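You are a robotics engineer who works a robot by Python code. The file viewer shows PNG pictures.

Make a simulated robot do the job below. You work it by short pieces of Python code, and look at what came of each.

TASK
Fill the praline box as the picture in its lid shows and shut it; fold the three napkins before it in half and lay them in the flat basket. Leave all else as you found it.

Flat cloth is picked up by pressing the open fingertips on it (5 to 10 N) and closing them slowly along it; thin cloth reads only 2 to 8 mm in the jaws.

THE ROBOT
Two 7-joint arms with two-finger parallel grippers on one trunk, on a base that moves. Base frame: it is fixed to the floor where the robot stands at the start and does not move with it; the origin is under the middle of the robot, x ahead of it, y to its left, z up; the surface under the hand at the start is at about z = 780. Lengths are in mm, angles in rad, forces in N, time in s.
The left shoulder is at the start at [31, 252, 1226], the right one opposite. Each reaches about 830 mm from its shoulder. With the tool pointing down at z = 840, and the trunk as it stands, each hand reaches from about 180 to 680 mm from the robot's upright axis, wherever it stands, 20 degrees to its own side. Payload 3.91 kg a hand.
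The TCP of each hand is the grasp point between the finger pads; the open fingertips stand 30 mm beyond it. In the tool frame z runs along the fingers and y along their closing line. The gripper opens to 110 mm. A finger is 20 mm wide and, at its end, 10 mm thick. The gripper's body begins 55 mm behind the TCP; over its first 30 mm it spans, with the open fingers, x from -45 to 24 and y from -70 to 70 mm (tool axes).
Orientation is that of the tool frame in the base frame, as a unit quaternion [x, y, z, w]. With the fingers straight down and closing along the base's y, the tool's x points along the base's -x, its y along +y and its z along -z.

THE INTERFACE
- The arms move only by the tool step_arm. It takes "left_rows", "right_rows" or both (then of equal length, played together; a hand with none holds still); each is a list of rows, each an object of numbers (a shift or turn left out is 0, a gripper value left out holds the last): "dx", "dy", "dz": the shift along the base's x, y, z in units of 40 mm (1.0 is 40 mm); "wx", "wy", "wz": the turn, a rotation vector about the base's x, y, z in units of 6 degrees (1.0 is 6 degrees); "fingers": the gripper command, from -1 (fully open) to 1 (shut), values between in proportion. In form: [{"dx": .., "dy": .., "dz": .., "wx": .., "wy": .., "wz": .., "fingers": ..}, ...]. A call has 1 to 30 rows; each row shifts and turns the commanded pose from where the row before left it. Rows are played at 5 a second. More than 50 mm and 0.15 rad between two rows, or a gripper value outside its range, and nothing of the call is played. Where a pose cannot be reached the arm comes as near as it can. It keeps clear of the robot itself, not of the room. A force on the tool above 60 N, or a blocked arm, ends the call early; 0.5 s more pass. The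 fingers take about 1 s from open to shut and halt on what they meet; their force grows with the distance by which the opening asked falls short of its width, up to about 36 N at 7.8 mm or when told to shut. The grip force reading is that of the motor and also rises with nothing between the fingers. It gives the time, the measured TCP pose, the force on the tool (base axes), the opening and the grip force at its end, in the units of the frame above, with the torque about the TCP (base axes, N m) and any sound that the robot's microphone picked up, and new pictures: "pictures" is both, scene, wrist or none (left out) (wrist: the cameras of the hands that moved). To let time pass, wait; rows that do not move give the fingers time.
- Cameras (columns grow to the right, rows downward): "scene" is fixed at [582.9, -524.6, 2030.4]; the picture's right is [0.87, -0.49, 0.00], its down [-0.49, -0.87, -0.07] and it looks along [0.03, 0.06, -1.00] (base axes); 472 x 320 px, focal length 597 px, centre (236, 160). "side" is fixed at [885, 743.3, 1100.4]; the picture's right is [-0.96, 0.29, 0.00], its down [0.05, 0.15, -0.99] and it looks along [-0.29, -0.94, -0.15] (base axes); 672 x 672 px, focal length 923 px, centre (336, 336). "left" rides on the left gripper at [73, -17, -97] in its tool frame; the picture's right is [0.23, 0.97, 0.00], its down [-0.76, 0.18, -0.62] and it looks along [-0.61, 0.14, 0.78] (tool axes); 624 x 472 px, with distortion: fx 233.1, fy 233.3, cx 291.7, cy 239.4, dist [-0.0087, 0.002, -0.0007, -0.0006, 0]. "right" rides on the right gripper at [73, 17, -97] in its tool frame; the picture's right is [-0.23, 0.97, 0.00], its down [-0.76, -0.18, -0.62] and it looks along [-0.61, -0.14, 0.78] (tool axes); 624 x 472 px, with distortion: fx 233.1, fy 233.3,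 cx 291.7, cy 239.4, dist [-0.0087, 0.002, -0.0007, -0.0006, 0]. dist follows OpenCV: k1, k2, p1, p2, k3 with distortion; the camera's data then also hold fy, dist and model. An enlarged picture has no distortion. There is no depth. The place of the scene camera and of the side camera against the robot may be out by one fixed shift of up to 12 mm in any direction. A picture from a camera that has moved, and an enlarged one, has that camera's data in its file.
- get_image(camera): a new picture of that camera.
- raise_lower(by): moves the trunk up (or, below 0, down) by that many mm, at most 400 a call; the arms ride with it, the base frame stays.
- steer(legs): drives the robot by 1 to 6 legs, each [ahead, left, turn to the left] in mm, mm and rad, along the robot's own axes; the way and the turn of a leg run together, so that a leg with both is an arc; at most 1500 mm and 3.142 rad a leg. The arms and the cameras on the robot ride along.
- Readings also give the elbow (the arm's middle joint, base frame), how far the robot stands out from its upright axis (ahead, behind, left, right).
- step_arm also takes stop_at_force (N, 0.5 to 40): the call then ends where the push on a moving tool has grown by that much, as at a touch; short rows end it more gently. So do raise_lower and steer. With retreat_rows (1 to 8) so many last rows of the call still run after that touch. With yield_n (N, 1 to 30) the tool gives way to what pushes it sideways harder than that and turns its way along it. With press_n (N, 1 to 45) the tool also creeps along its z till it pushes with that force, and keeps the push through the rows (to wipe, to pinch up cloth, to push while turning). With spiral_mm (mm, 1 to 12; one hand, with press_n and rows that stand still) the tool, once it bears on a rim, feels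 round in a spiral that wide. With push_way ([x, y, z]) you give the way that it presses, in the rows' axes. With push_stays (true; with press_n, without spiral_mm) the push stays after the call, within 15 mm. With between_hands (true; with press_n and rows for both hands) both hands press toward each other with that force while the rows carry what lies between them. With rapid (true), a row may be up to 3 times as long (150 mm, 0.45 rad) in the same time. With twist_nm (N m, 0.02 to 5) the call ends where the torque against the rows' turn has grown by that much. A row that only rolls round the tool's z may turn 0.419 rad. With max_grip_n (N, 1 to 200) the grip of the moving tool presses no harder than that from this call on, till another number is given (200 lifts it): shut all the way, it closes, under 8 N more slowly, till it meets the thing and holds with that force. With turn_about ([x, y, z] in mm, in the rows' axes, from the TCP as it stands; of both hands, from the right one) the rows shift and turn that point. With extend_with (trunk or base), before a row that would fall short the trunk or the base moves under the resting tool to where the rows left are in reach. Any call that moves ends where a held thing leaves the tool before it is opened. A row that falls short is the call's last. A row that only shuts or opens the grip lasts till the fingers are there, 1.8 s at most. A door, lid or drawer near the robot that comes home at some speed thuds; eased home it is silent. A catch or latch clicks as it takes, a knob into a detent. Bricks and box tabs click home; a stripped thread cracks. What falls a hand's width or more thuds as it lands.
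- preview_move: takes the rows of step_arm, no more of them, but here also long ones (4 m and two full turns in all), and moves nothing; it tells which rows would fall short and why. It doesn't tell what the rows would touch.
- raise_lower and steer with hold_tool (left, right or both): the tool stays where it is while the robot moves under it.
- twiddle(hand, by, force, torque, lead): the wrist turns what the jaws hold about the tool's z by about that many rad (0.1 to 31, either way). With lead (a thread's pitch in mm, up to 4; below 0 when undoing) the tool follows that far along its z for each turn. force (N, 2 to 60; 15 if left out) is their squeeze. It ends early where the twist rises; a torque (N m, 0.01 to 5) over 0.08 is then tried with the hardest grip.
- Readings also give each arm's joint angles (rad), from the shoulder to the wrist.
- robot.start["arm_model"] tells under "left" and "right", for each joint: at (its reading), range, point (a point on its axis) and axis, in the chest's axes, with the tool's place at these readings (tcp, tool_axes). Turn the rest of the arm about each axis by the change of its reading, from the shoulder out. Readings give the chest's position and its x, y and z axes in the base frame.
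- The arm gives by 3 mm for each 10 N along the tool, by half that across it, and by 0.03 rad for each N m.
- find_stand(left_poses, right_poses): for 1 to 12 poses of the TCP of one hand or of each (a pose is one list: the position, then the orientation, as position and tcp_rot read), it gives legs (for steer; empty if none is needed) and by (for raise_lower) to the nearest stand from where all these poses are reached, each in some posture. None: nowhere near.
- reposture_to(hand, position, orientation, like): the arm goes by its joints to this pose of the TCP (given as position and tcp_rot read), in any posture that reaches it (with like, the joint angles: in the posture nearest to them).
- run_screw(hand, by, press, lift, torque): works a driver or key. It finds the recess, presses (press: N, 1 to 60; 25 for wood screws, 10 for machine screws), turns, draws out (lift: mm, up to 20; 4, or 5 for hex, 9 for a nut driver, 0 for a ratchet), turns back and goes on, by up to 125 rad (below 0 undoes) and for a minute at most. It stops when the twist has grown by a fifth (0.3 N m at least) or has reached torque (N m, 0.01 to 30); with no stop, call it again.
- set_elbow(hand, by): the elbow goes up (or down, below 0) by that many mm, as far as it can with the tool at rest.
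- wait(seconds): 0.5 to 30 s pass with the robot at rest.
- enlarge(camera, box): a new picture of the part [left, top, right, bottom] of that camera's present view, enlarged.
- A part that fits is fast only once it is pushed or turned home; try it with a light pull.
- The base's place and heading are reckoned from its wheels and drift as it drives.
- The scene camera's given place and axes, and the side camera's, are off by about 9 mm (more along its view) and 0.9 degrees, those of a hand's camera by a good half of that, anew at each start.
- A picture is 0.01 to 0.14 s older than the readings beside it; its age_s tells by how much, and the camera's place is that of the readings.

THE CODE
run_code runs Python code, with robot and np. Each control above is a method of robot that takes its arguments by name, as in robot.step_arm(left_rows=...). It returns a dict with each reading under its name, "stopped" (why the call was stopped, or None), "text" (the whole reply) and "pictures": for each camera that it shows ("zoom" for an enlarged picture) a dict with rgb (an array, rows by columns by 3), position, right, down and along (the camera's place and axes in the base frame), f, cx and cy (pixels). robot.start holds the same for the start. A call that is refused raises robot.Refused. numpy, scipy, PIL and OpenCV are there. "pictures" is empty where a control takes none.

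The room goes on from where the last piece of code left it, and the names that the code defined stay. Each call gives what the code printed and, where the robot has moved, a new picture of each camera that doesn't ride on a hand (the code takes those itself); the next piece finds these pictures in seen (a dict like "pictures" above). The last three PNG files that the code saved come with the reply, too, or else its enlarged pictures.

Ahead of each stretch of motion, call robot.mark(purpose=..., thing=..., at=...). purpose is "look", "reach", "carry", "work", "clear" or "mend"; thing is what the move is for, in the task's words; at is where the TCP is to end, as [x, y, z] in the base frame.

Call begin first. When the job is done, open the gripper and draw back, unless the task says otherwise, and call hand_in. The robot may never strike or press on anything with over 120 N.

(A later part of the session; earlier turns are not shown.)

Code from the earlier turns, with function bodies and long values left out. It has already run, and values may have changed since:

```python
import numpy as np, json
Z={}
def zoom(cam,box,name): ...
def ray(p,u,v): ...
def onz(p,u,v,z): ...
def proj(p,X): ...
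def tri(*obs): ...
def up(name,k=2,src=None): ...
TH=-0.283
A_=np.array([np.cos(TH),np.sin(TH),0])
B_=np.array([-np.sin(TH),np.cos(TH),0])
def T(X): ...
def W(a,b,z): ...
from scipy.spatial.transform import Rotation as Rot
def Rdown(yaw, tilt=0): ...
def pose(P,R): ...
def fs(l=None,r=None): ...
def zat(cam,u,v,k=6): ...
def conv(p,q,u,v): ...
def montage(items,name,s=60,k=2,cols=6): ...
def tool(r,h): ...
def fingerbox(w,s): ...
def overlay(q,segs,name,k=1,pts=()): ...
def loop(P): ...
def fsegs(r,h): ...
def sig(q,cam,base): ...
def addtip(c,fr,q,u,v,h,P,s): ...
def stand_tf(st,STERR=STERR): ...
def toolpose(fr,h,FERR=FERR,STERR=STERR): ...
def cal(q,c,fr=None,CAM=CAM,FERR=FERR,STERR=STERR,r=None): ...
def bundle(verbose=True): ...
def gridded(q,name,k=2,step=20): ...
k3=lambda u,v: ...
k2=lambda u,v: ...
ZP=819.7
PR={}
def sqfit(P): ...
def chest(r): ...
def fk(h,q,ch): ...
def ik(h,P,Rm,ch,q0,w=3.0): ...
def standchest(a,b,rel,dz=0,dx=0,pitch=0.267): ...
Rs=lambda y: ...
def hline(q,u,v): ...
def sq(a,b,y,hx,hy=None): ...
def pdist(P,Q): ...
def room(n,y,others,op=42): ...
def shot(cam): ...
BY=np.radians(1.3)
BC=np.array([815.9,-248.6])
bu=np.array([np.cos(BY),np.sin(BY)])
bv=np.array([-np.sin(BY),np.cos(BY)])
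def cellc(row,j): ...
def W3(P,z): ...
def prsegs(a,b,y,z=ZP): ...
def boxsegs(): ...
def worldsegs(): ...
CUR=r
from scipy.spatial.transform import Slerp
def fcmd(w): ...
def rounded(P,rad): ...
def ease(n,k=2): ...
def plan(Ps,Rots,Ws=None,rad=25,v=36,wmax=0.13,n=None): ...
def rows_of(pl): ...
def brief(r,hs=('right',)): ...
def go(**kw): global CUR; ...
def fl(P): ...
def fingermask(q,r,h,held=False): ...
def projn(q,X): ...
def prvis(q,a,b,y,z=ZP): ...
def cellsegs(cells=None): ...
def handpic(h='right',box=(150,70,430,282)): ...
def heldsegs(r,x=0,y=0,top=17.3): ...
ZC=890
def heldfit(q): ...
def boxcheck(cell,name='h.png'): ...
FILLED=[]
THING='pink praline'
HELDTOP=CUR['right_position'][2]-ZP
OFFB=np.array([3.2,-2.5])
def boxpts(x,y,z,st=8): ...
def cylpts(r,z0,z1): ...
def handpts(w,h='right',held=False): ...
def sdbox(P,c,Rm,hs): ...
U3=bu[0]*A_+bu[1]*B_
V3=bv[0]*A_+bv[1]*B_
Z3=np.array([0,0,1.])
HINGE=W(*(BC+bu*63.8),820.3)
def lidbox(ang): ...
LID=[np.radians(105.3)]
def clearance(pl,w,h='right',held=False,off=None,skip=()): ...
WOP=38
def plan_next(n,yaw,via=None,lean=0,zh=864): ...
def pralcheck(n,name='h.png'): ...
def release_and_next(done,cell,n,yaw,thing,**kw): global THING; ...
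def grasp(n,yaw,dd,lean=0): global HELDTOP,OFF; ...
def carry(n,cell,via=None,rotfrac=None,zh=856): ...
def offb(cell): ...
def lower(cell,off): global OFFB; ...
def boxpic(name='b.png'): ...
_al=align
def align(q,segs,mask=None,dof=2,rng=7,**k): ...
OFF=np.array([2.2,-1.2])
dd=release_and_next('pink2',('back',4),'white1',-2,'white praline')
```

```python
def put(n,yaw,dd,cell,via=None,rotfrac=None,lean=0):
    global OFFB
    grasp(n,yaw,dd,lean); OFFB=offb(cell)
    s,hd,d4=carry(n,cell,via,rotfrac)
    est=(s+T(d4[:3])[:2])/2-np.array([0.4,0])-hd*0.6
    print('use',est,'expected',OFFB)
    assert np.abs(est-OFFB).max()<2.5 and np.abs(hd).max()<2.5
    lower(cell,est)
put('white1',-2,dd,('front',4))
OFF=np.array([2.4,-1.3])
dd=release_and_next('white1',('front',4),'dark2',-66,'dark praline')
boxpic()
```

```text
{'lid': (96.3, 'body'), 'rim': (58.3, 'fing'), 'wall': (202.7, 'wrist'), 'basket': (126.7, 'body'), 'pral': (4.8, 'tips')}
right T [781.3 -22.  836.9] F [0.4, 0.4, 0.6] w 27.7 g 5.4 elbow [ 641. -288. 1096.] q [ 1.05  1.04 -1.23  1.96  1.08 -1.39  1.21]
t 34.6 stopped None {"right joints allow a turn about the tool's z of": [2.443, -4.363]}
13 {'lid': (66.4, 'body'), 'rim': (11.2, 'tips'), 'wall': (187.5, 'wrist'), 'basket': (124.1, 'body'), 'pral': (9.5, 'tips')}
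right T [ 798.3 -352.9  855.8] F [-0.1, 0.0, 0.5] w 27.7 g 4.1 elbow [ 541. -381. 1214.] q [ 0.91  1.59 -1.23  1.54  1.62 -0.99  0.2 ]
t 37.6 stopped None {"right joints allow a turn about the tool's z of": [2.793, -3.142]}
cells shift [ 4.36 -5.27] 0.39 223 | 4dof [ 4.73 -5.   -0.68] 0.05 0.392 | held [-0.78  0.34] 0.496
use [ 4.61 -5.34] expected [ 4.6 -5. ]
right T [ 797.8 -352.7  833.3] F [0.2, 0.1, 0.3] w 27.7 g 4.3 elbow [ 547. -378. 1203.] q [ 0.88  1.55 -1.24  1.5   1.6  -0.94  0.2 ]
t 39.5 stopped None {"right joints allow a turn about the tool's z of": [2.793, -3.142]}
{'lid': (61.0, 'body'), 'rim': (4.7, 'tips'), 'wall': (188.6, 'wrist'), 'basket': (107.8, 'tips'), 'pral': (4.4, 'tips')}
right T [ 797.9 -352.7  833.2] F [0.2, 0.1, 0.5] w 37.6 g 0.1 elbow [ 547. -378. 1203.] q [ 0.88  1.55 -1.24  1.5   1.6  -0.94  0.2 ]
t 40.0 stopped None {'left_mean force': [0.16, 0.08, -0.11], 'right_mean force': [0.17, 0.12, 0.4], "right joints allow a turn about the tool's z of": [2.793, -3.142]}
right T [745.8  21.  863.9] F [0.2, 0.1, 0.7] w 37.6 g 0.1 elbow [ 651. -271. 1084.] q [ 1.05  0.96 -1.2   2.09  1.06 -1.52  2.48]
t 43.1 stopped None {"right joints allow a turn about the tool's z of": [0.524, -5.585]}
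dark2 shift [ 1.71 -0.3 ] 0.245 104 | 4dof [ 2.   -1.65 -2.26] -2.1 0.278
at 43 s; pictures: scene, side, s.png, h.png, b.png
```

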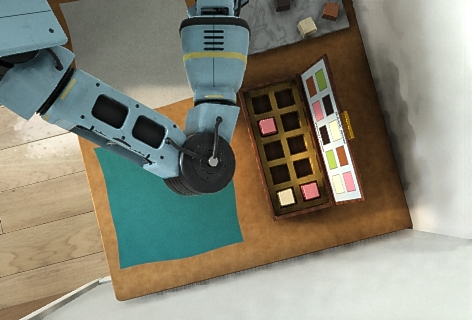

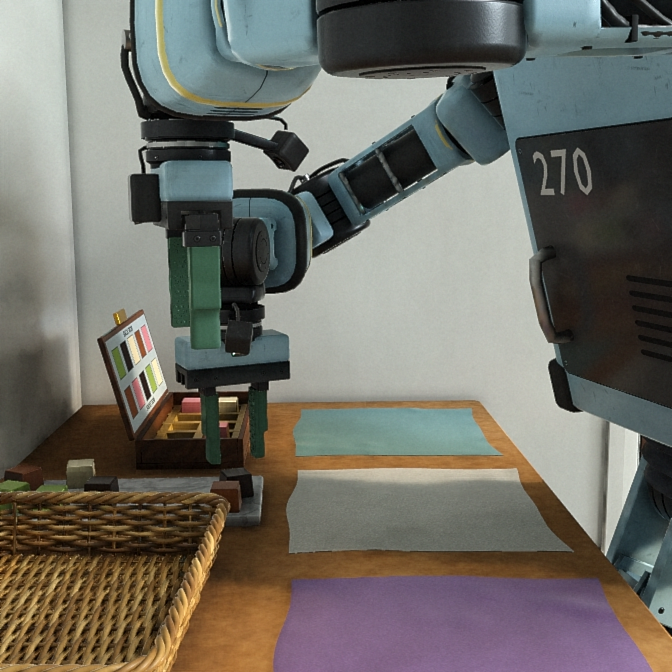

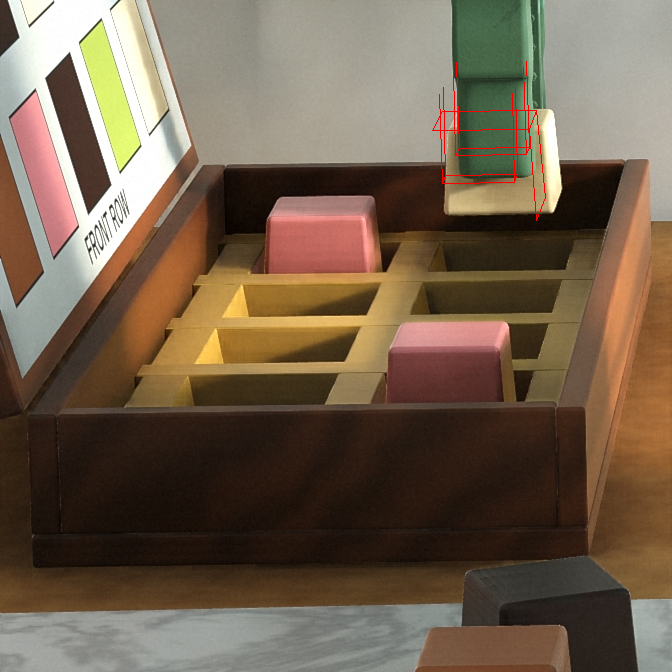

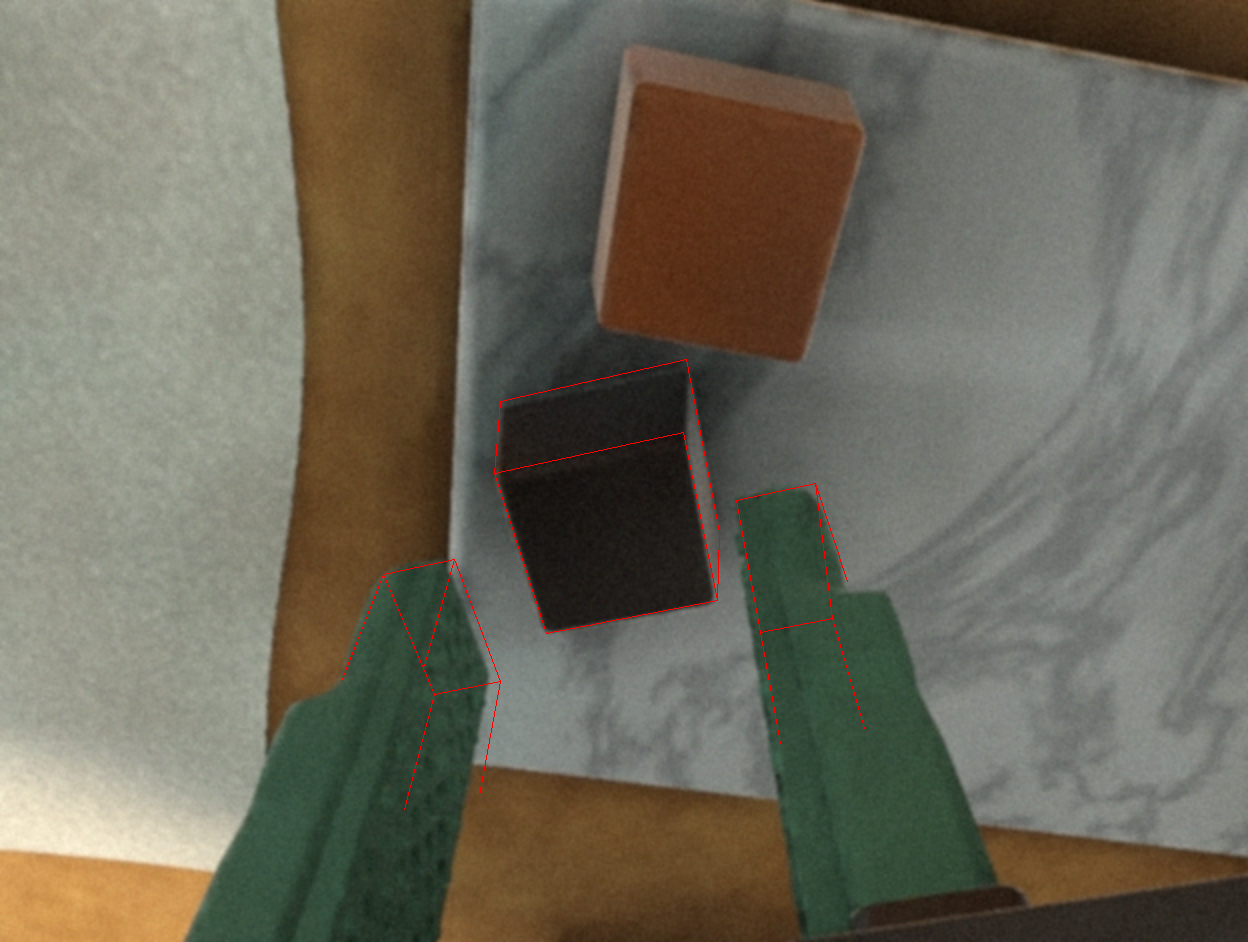

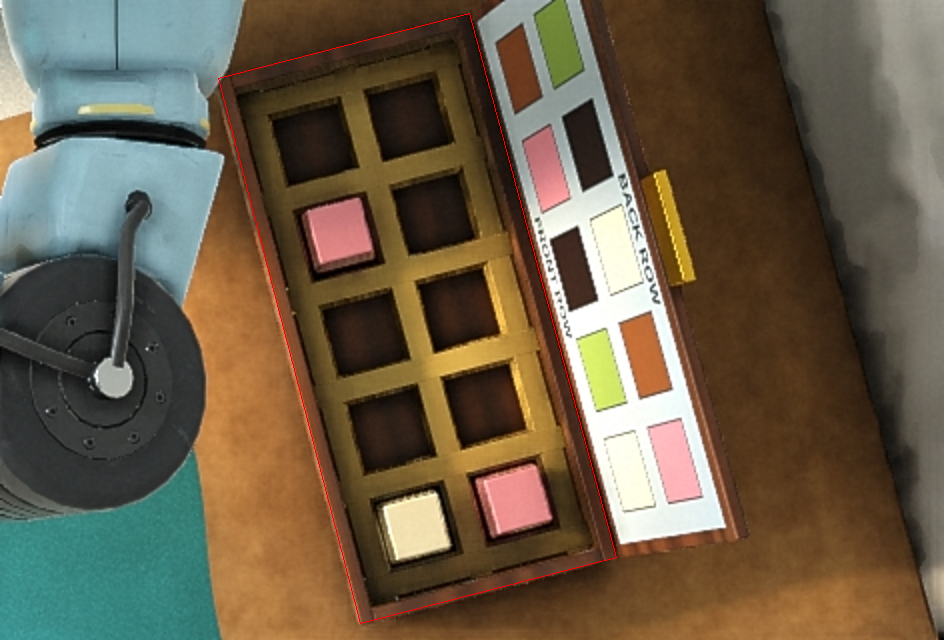

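```python
put('dark2',-66.5,(1.9,-0.9),('front',2))
OFF=np.array([2.1,-0.9])
dd=release_and_next('dark2',('front',2),'brown1',0,'brown praline')
boxpic()
```

```text
{'lid': (149.5, 'body'), 'rim': (113.0, 'body'), 'wall': (222.1, 'body'), 'basket': (91.8, 'cam'), 'pral': (4.7, 'tips')}
right T [744.6  21.2 837.2] F [0.1, 0.0, 0.7] w 27.4 g 5.5 elbow [ 648. -269. 1076.] q [ 1.03  0.95 -1.24  2.05  1.01 -1.46  2.49]
t 45.7 stopped None {"right joints allow a turn about the tool's z of": [0.524, -5.76]}
14 {'lid': (66.4, 'body'), 'rim': (18.3, 'held'), 'wall': (189.8, 'wrist'), 'basket': (91.9, 'cam'), 'pral': (6.6, 'held')}
right T [ 794.9 -252.6  856.3] F [-0.2, 0.0, 0.5] w 27.4 g 5.8 elbow [ 555. -375. 1198.] q [ 0.93  1.52 -1.19  1.79  1.41 -1.06  0.56]
t 49.0 stopped None {"right joints allow a turn about the tool's z of": [2.443, -3.491]}
cells shift [ 3.34 -3.92] 0.338 192 | 4dof [ 3.92 -3.7  -1.23] 0.06 0.371 | held [0.93 0.82] 0.282
use [ 2.67 -4.3 ] expected [ 3.67 -3.33]
right T [ 794.1 -253.9  832.7] F [0.2, 0.1, 0.5] w 27.4 g 6.2 elbow [ 561. -371. 1185.] q [ 0.9   1.48 -1.2   1.74  1.38 -1.04  0.56]
t 50.7 stopped None {"right joints allow a turn about the tool's z of": [2.443, -3.491]}
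{'lid': (59.7, 'body'), 'rim': (23.3, 'tips'), 'wall': (188.3, 'wrist'), 'basket': (57.3, 'tips'), 'pral': (4.3, 'tips')}
right T [ 794.1 -253.9  832.6] F [0.1, 0.3, 0.3] w 38.3 g 0.2 elbow [ 561. -371. 1185.] q [ 0.9   1.48 -1.2   1.74  1.38 -1.04  0.56]
t 51.3 stopped None {'left_mean force': [0.23, 0.18, 0.2], 'right_mean force': [0.09, 0.23, 0.36], "right joints allow a turn about the tool's z of": [2.443, -3.491]}
right T [752.6  65.  863.9] F [0.1, 0.0, 0.5] w 38.3 g 0.1 elbow [ 676. -233. 1076.] q [ 1.14  0.84 -1.28  2.02  1.06 -1.55  1.4 ]
t 54.1 stopped None {"right joints allow a turn about the tool's z of": [1.92, -4.538]}
brown1 shift [ 1.02 -0.41] 0.205 104 | 4dof [ 1.91 -0.59 -1.45] 0.7 0.209
at 54 s; pictures: scene, side, s.png, h.png, b.png
```

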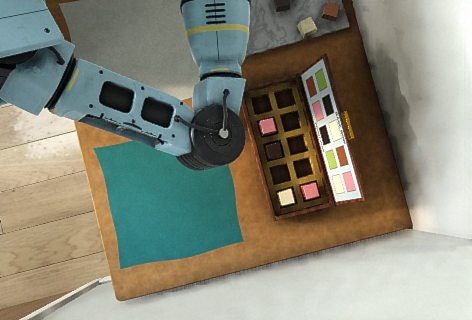

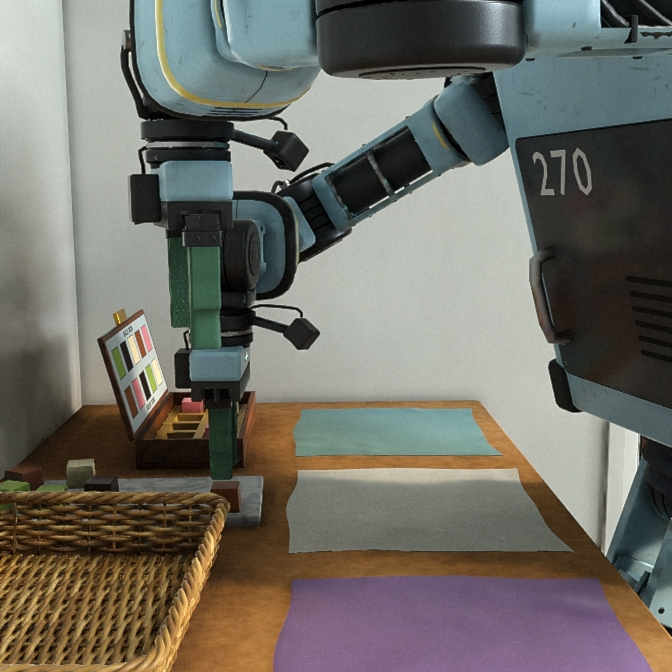

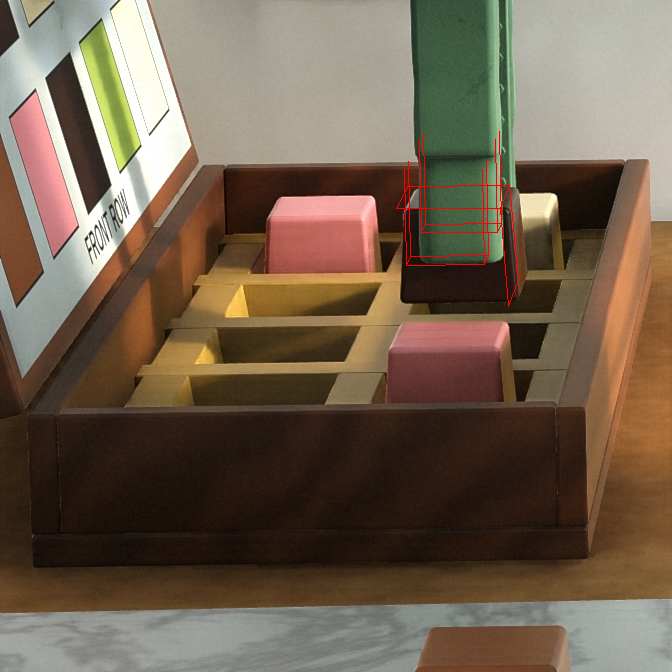

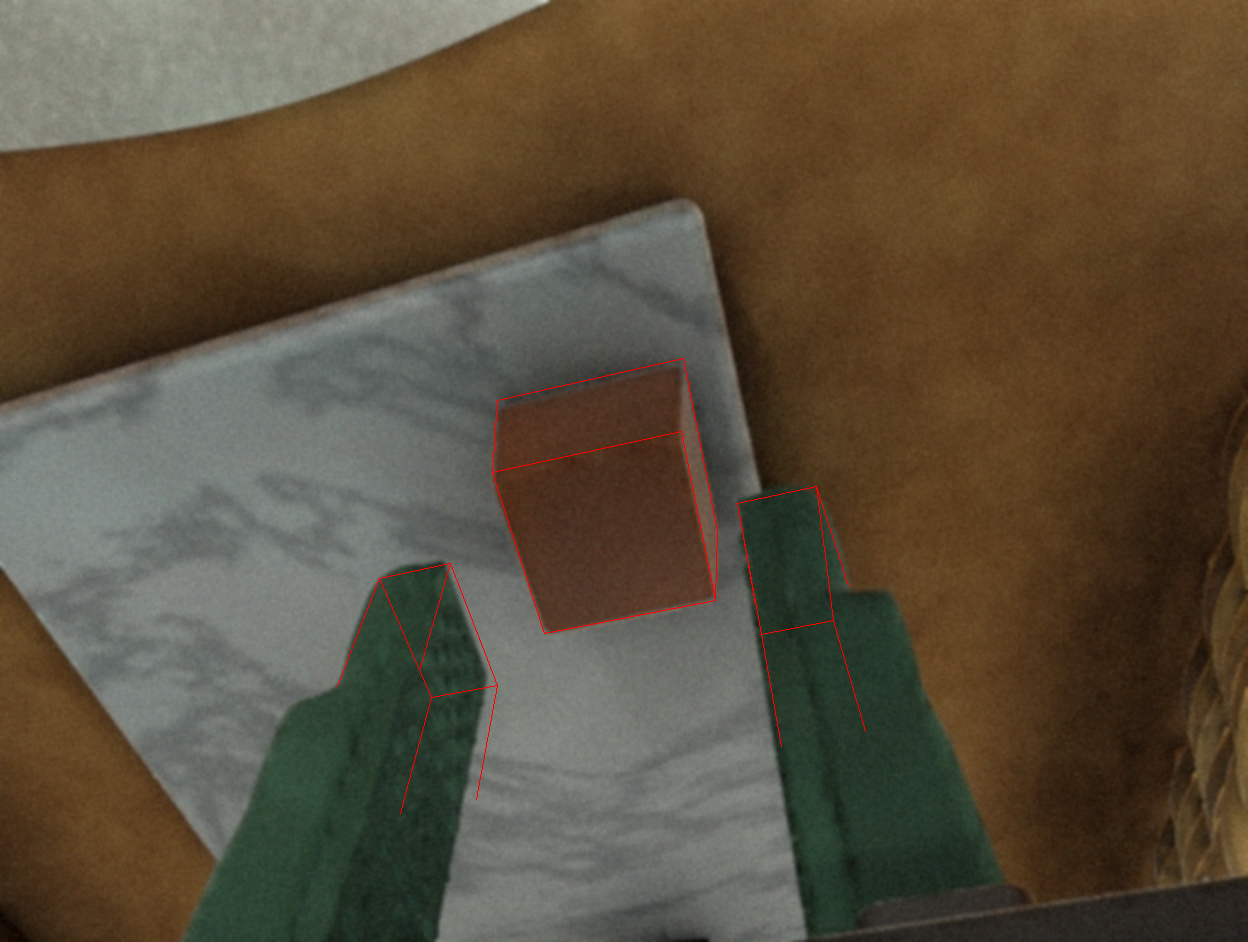

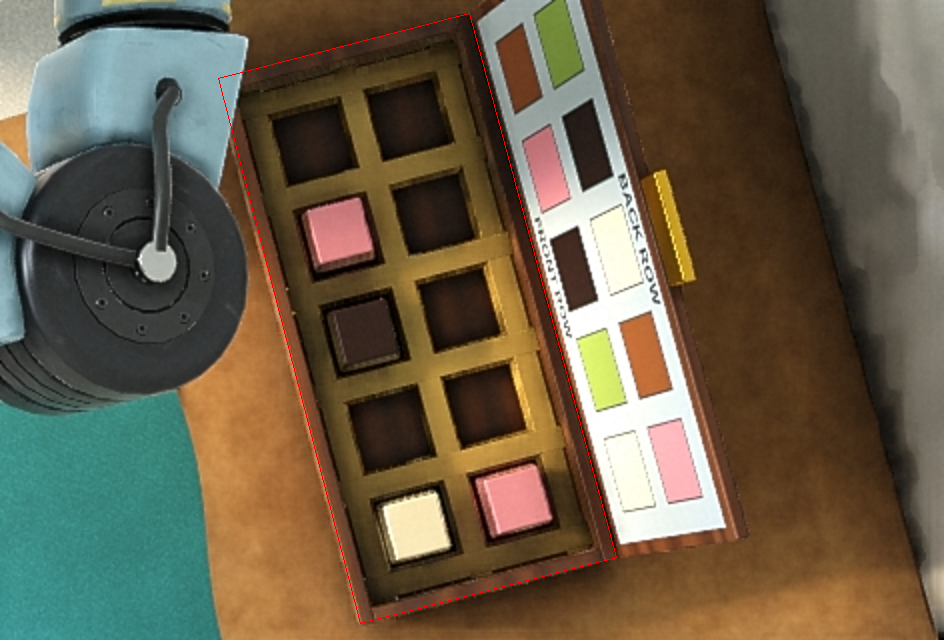

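```python
def offb(cell): return np.array([3.0,-2.8])+(cell[1]-1)/3*np.array([1.5,-2.4])+(np.array([0.2,0]) if cell[0]=='back' else 0)
put('brown1',0,(1.6,-0.5),('back',3))
OFF=np.array([2.2,-0.9])
dd=release_and_next('brown1',('back',3),'dark1',-2.5,'dark praline',via=[(842,-70)])
boxpic()
```

```text
{'lid': (162.8, 'body'), 'rim': (135.6, 'body'), 'wall': (230.1, 'wrist'), 'basket': (55.7, 'fing'), 'pral': (4.8, 'tips')}
right T [750.5  64.6 836.8] F [0.1, 0.2, 0.4] w 27.4 g 4.8 elbow [ 670. -231. 1065.] q [ 1.09  0.83 -1.29  1.98  1.01 -1.5   1.39]
t 56.3 stopped None {"right joints allow a turn about the tool's z of": [2.094, -4.538]}
15 {'lid': (18.8, 'body'), 'rim': (18.3, 'held'), 'wall': (139.4, 'wrist'), 'basket': (56.9, 'fing'), 'pral': (14.7, 'tips')}
right T [ 845.8 -302.7  856.4] F [-0.1, 0.1, 0.4] w 27.4 g 5.3 elbow [ 573. -363. 1178.] q [ 0.97  1.43 -1.14  1.48  1.49 -1.14  0.3 ]
t 59.8 stopped None {"right joints allow a turn about the tool's z of": [2.618, -3.316]}
cells shift [ 4.7  -4.33] 0.351 188 | 4dof [ 5.14 -4.   -1.37] 0.24 0.365 | held [0.82 0.95] 0.364
use [ 4.03 -4.74] expected [ 4.2 -4.4]
right T [ 846.5 -301.3  832.6] F [-0.5, 0.0, 0.3] w 27.4 g 5.3 elbow [ 579. -358. 1166.] q [ 0.94  1.39 -1.15  1.44  1.48 -1.09  0.3 ]
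t 61.5 stopped None {"right joints allow a turn about the tool's z of": [2.618, -3.142]}
{'lid': (11.8, 'body'), 'rim': (22.5, 'tips'), 'wall': (103.3, 'wrist'), 'basket': (75.7, 'fing'), 'pral': (4.1, 'tips')}
right T [ 846.5 -301.4  832.6] F [-0.3, 0.1, 0.6] w 38.3 g 0.0 elbow [ 579. -358. 1166.] q [ 0.94  1.39 -1.15  1.44  1.48 -1.09  0.3 ]
t 62.1 stopped None {'left_mean force': [-0.08, -0.13, -0.05], 'right_mean force': [-0.37, 0.07, 0.47], "right joints allow a turn about the tool's z of": [2.618, -3.142]}
right T [881.1  44.2 864.5] F [-0.4, -0.1, 0.7] w 38.3 g 0.0 elbow [ 700. -204. 1088.] q [ 1.25  0.75 -1.21  1.56  1.15 -1.5   1.07]
t 65.2 stopped None {"right joints allow a turn about the tool's z of": [2.443, -4.014]}
dark1 shift [ 3.56 -0.45] 0.263 94 | 4dof [ 4.16 -0.75 -1.75] -1.3 0.273
at 65 s; pictures: scene, side, s.png, h.png, b.png
```

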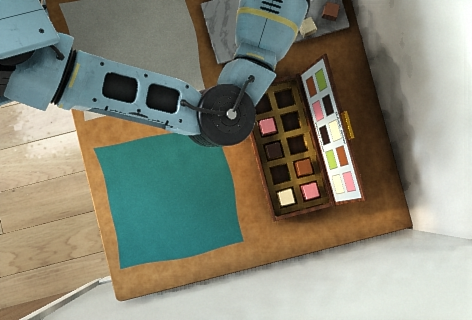

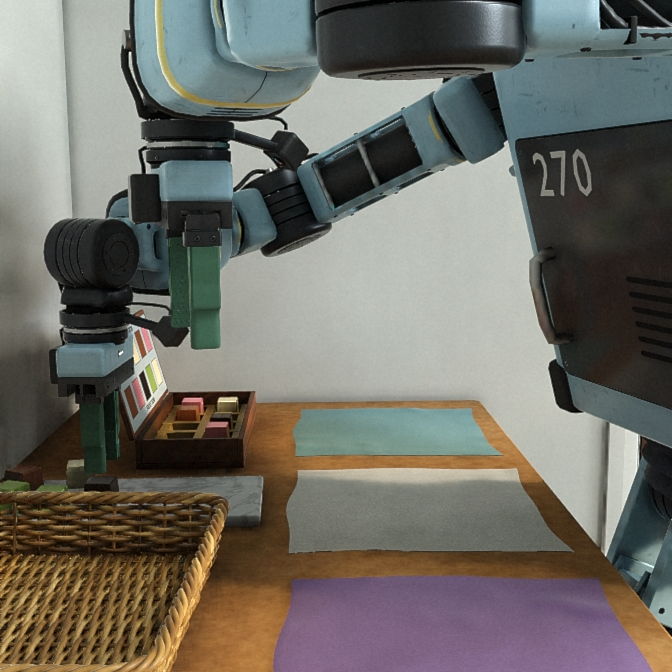

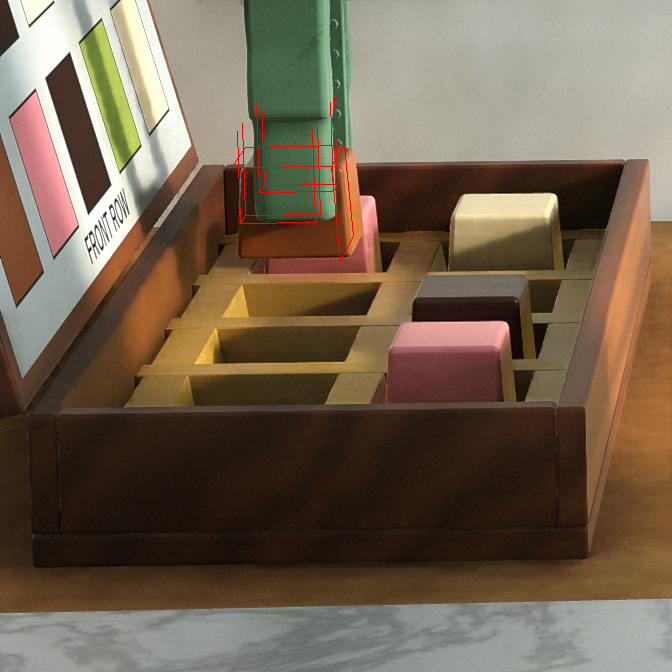

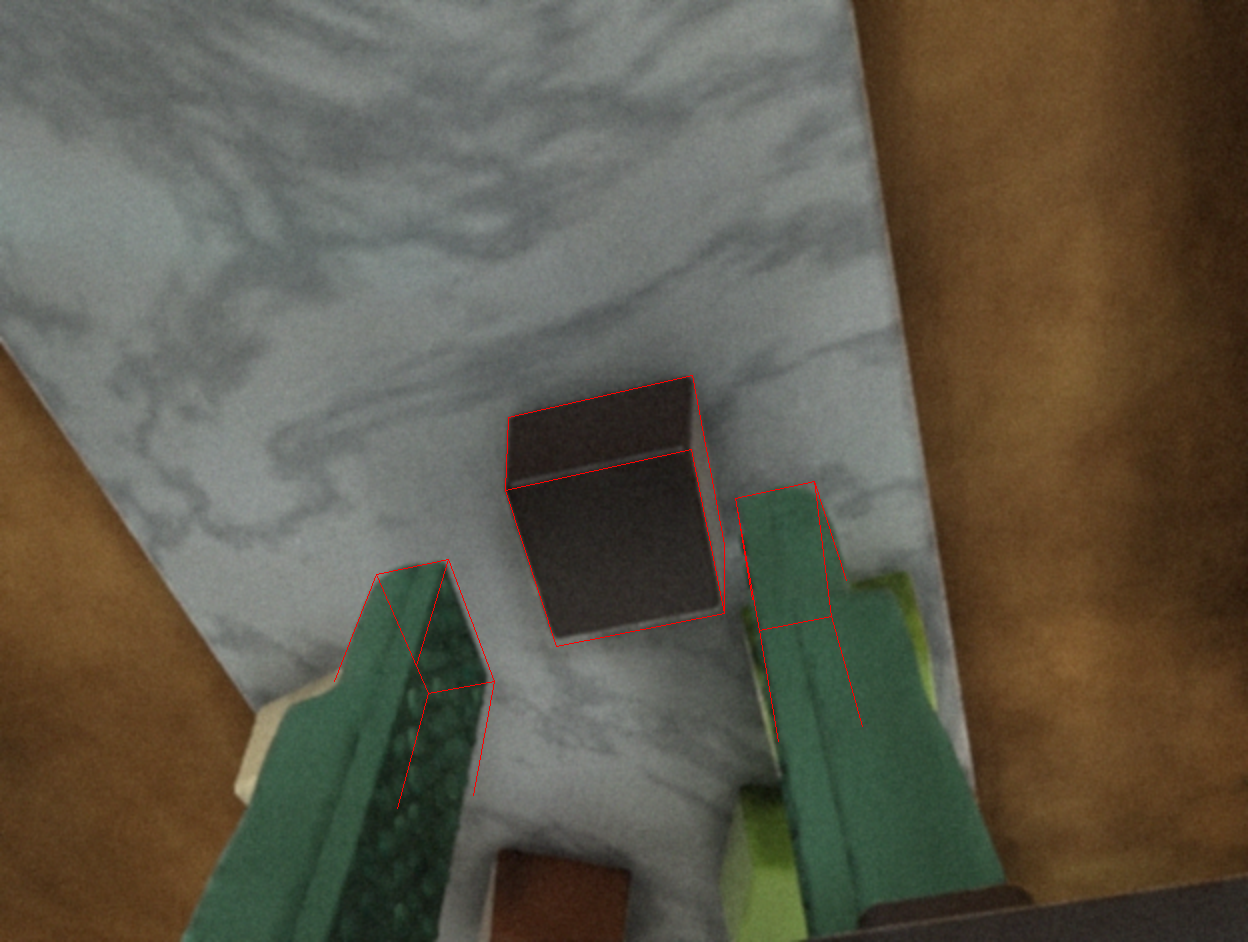

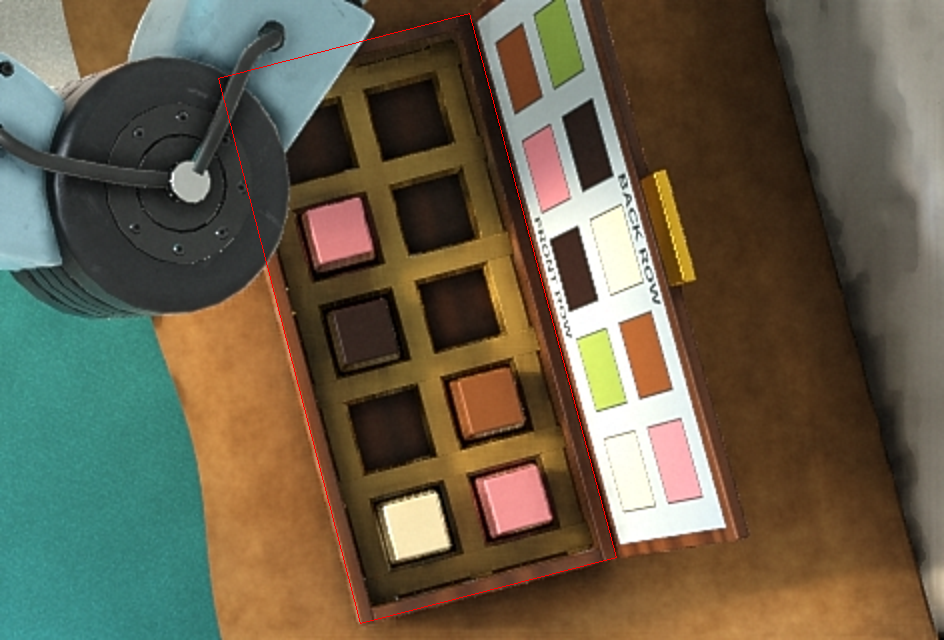

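```python
put('dark1',-2.8,(3.2,-0.5),('back',1),via=[(842,-60)])
OFF=np.array([3.0,-1.3])
dd=release_and_next('dark1',('back',1),'white2',13,'white praline',via=[(840,-28)])
boxpic()
```

```text
{'lid': (90.3, 'body'), 'rim': (117.6, 'body'), 'wall': (101.5, 'wrist'), 'basket': (74.9, 'fing'), 'pral': (4.7, 'tips')}
right T [883.3  45.  837.6] F [-0.4, 0.0, 0.9] w 27.4 g 5.1 elbow [ 699. -198. 1081.] q [ 1.23  0.73 -1.25  1.5   1.14 -1.44  1.06]
t 67.3 stopped None {"right joints allow a turn about the tool's z of": [2.967, -4.014]}
11 {'lid': (18.8, 'body'), 'rim': (18.3, 'held'), 'wall': (100.9, 'wrist'), 'basket': (74.4, 'body'), 'pral': (13.1, 'held')}
right T [ 842.7 -201.3  855.1] F [-0.2, 0.1, 0.5] w 27.4 g 5.1 elbow [ 595. -348. 1159.] q [ 1.04  1.33 -1.18  1.68  1.34 -1.21  0.62]
t 69.9 stopped None {"right joints allow a turn about the tool's z of": [2.269, -3.491]}
cells shift [ 3.72 -2.73] 0.332 204 | 4dof [ 4.23 -3.   -1.56] 0.04 0.361 | held [-1.1   0.95] 0.293
use [ 4.24 -3.43] expected [ 3.2 -2.8]
right T [ 843.1 -202.3  833.5] F [-0.6, 0.4, 0.4] w 27.4 g 4.6 elbow [ 599. -344. 1149.] q [ 1.02  1.3  -1.19  1.63  1.33 -1.18  0.6 ]
t 71.6 stopped None {"right joints allow a turn about the tool's z of": [2.443, -3.491]}
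{'lid': (13.1, 'body'), 'rim': (23.9, 'tips'), 'wall': (65.0, 'wrist'), 'basket': (134.5, 'body'), 'pral': (4.7, 'tips')}
right T [ 843.3 -202.4  833.4] F [-0.6, 0.4, 0.7] w 38.3 g 0.0 elbow [ 599. -344. 1149.] q [ 1.02  1.3  -1.19  1.63  1.33 -1.18  0.6 ]
t 72.2 stopped None {'left_mean force': [0.17, 0.17, 0.08], 'right_mean force': [-0.61, 0.43, 0.57], "right joints allow a turn about the tool's z of": [2.443, -3.491]}
right T [920.6 -17.3 864.3] F [0.0, -0.2, 0.6] w 38.3 g 0.0 elbow [ 697. -223. 1105.] q [ 1.28  0.82 -1.23  1.42  1.22 -1.45  0.61]
t 74.7 stopped None {"right joints allow a turn about the tool's z of": [2.443, -3.665]}
white2 shift [ 4.   -1.84] 0.207 89 | 4dof [ 3.95 -1.84  0.1 ] 0.0 0.207
at 75 s; pictures: scene, side, s.png, h.png, b.png
```

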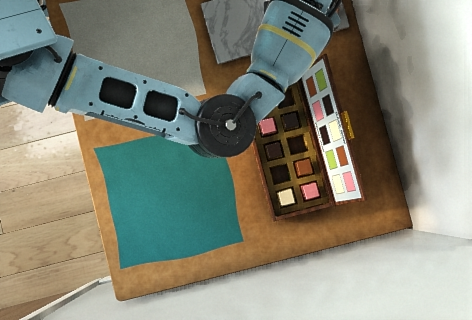

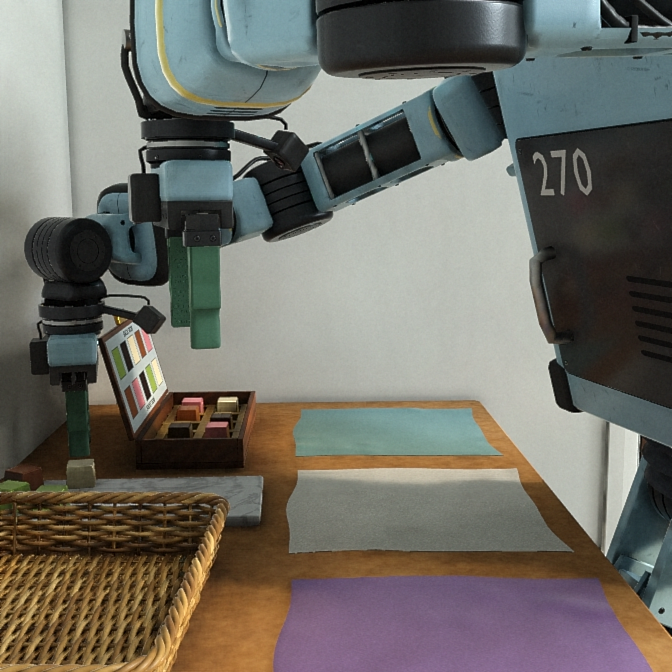

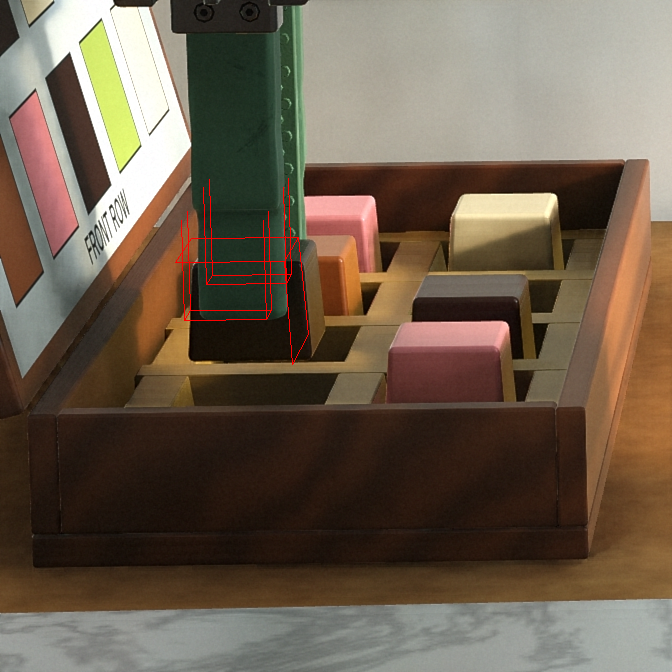

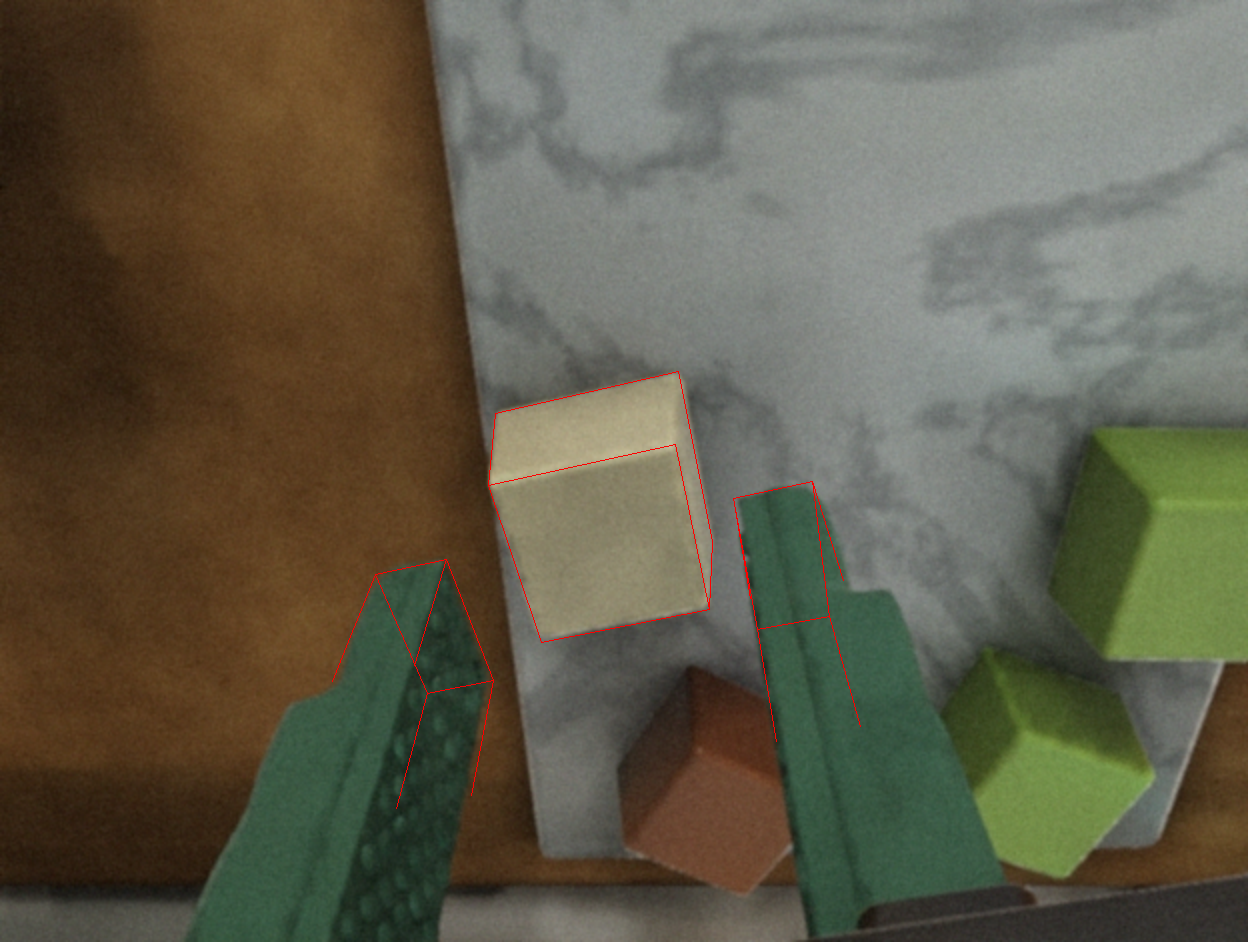

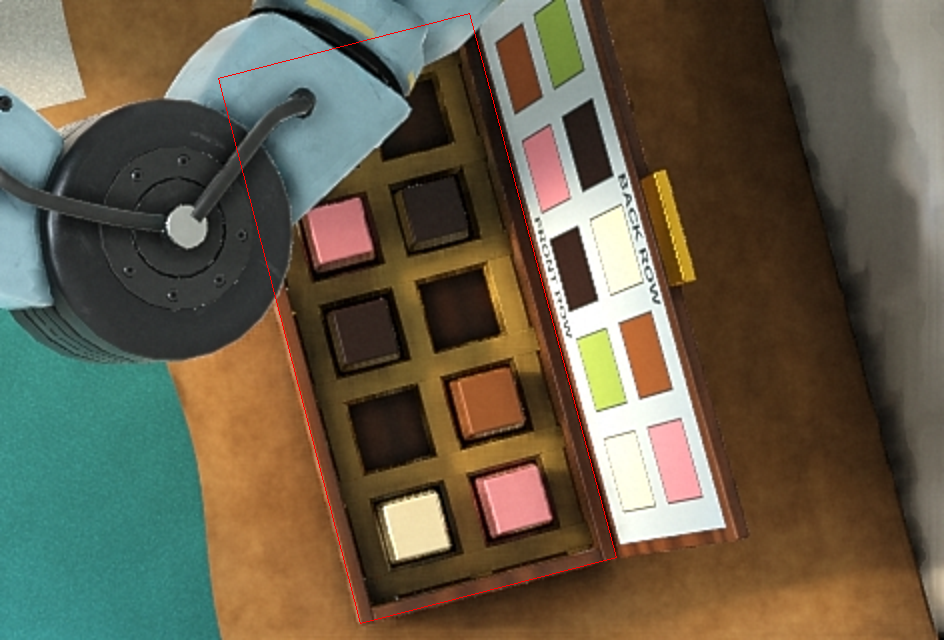

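```python
def cellsegs(cells=None):
    s=[]
    for row in('front','back'):
        for j in range(5): s+=loop(W3(sq(*cellc(row,j),BY,18.75),801))
    return s
def offb(cell): return np.array([3.0,-2.9])+(cell[1]-1)/3*np.array([1.5,-2.3])+(np.array([0.5,0]) if cell[0]=='back' else 0)
def put(n,yaw,dd,cell,via=None,rotfrac=None,lean=0):
    global OFFB
    grasp(n,yaw,dd,lean); OFFB=offb(cell)
    s,hd,d4=carry(n,cell,via,rotfrac)
    est=(s+T(d4[:3])[:2])/2-np.array([0.4,0])
    print('seen',est,'expected',OFFB)
    assert np.abs(est-OFFB).max()<2.0 and np.abs(hd).max()<2.5
    lower(cell,(est+OFFB)/2-hd*0.6)
put('white2',13,(3.7,-1.8),('back',2),via=[(840,-28)])
OFF=np.array([3.2,-0.6])
dd=release_and_next('white2',('back',2),'green1',0,'green praline',via=[(842,-45)])
boxpic()
```

```text
{'lid': (26.4, 'body'), 'rim': (69.5, 'fing'), 'wall': (62.9, 'wrist'), 'basket': (121.0, 'body'), 'pral': (4.8, 'tips')}
right T [920.8 -18.6 837.1] F [-0.2, 0.3, 1.1] w 27.7 g 5.1 elbow [ 694. -219. 1093.] q [ 1.24  0.81 -1.23  1.38  1.19 -1.38  0.59]
t 76.6 stopped None {"right joints allow a turn about the tool's z of": [2.443, -3.665]}
12 {'lid': (18.8, 'body'), 'rim': (18.4, 'held'), 'wall': (65.0, 'wrist'), 'basket': (120.0, 'body'), 'pral': (14.7, 'tips')}
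right T [ 845.  -252.   856.8] F [-0.5, 0.2, 0.6] w 27.4 g 4.2 elbow [ 582. -358. 1170.] q [ 1.01  1.39 -1.16  1.59  1.42 -1.17  0.47]
t 79.4 stopped None {"right joints allow a turn about the tool's z of": [2.443, -3.491]}
cells shift [ 4.16 -3.56] 0.326 147 | 4dof [ 4.51 -3.48 -1.43] 0.08 0.382 | held [-0.76  0.63] 0.501
seen [ 3.93 -3.52] expected [ 4.   -3.67]
right T [ 844.5 -252.   832.4] F [-0.3, 0.0, 1.8] w 27.4 g 4.7 elbow [ 587. -353. 1160.] q [ 0.98  1.35 -1.18  1.55  1.4  -1.12  0.46]
t 81.3 stopped None {"right joints allow a turn about the tool's z of": [2.443, -3.491]}
{'lid': (13.2, 'body'), 'rim': (23.8, 'tips'), 'wall': (59.1, 'wrist'), 'basket': (47.8, 'tips'), 'pral': (4.8, 'tips')}
right T [ 844.4 -251.9  832.3] F [0.0, 0.1, 0.9] w 37.6 g 0.0 elbow [ 587. -353. 1160.] q [ 0.98  1.35 -1.18  1.55  1.4  -1.12  0.46]
t 81.9 stopped None {'left_mean force': [0.26, 0.05, -0.06], 'right_mean force': [-0.03, -0.01, 1.23], "right joints allow a turn about the tool's z of": [2.443, -3.491]}
right T [926.1  74.5 864. ] F [-0.4, 0.0, 0.7] w 37.6 g 0.0 elbow [ 721. -153. 1090.] q [ 1.32  0.6  -1.23  1.3   1.16 -1.5   0.93]
t 85.0 stopped None {"right joints allow a turn about the tool's z of": [2.967, -4.014]}
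green1 shift [3.09 0.26] 0.181 96 | 4dof [ 3.7   0.15 -1.26] -0.6 0.186
at 85 s; pictures: scene, side, s.png, h.png, b.png
```

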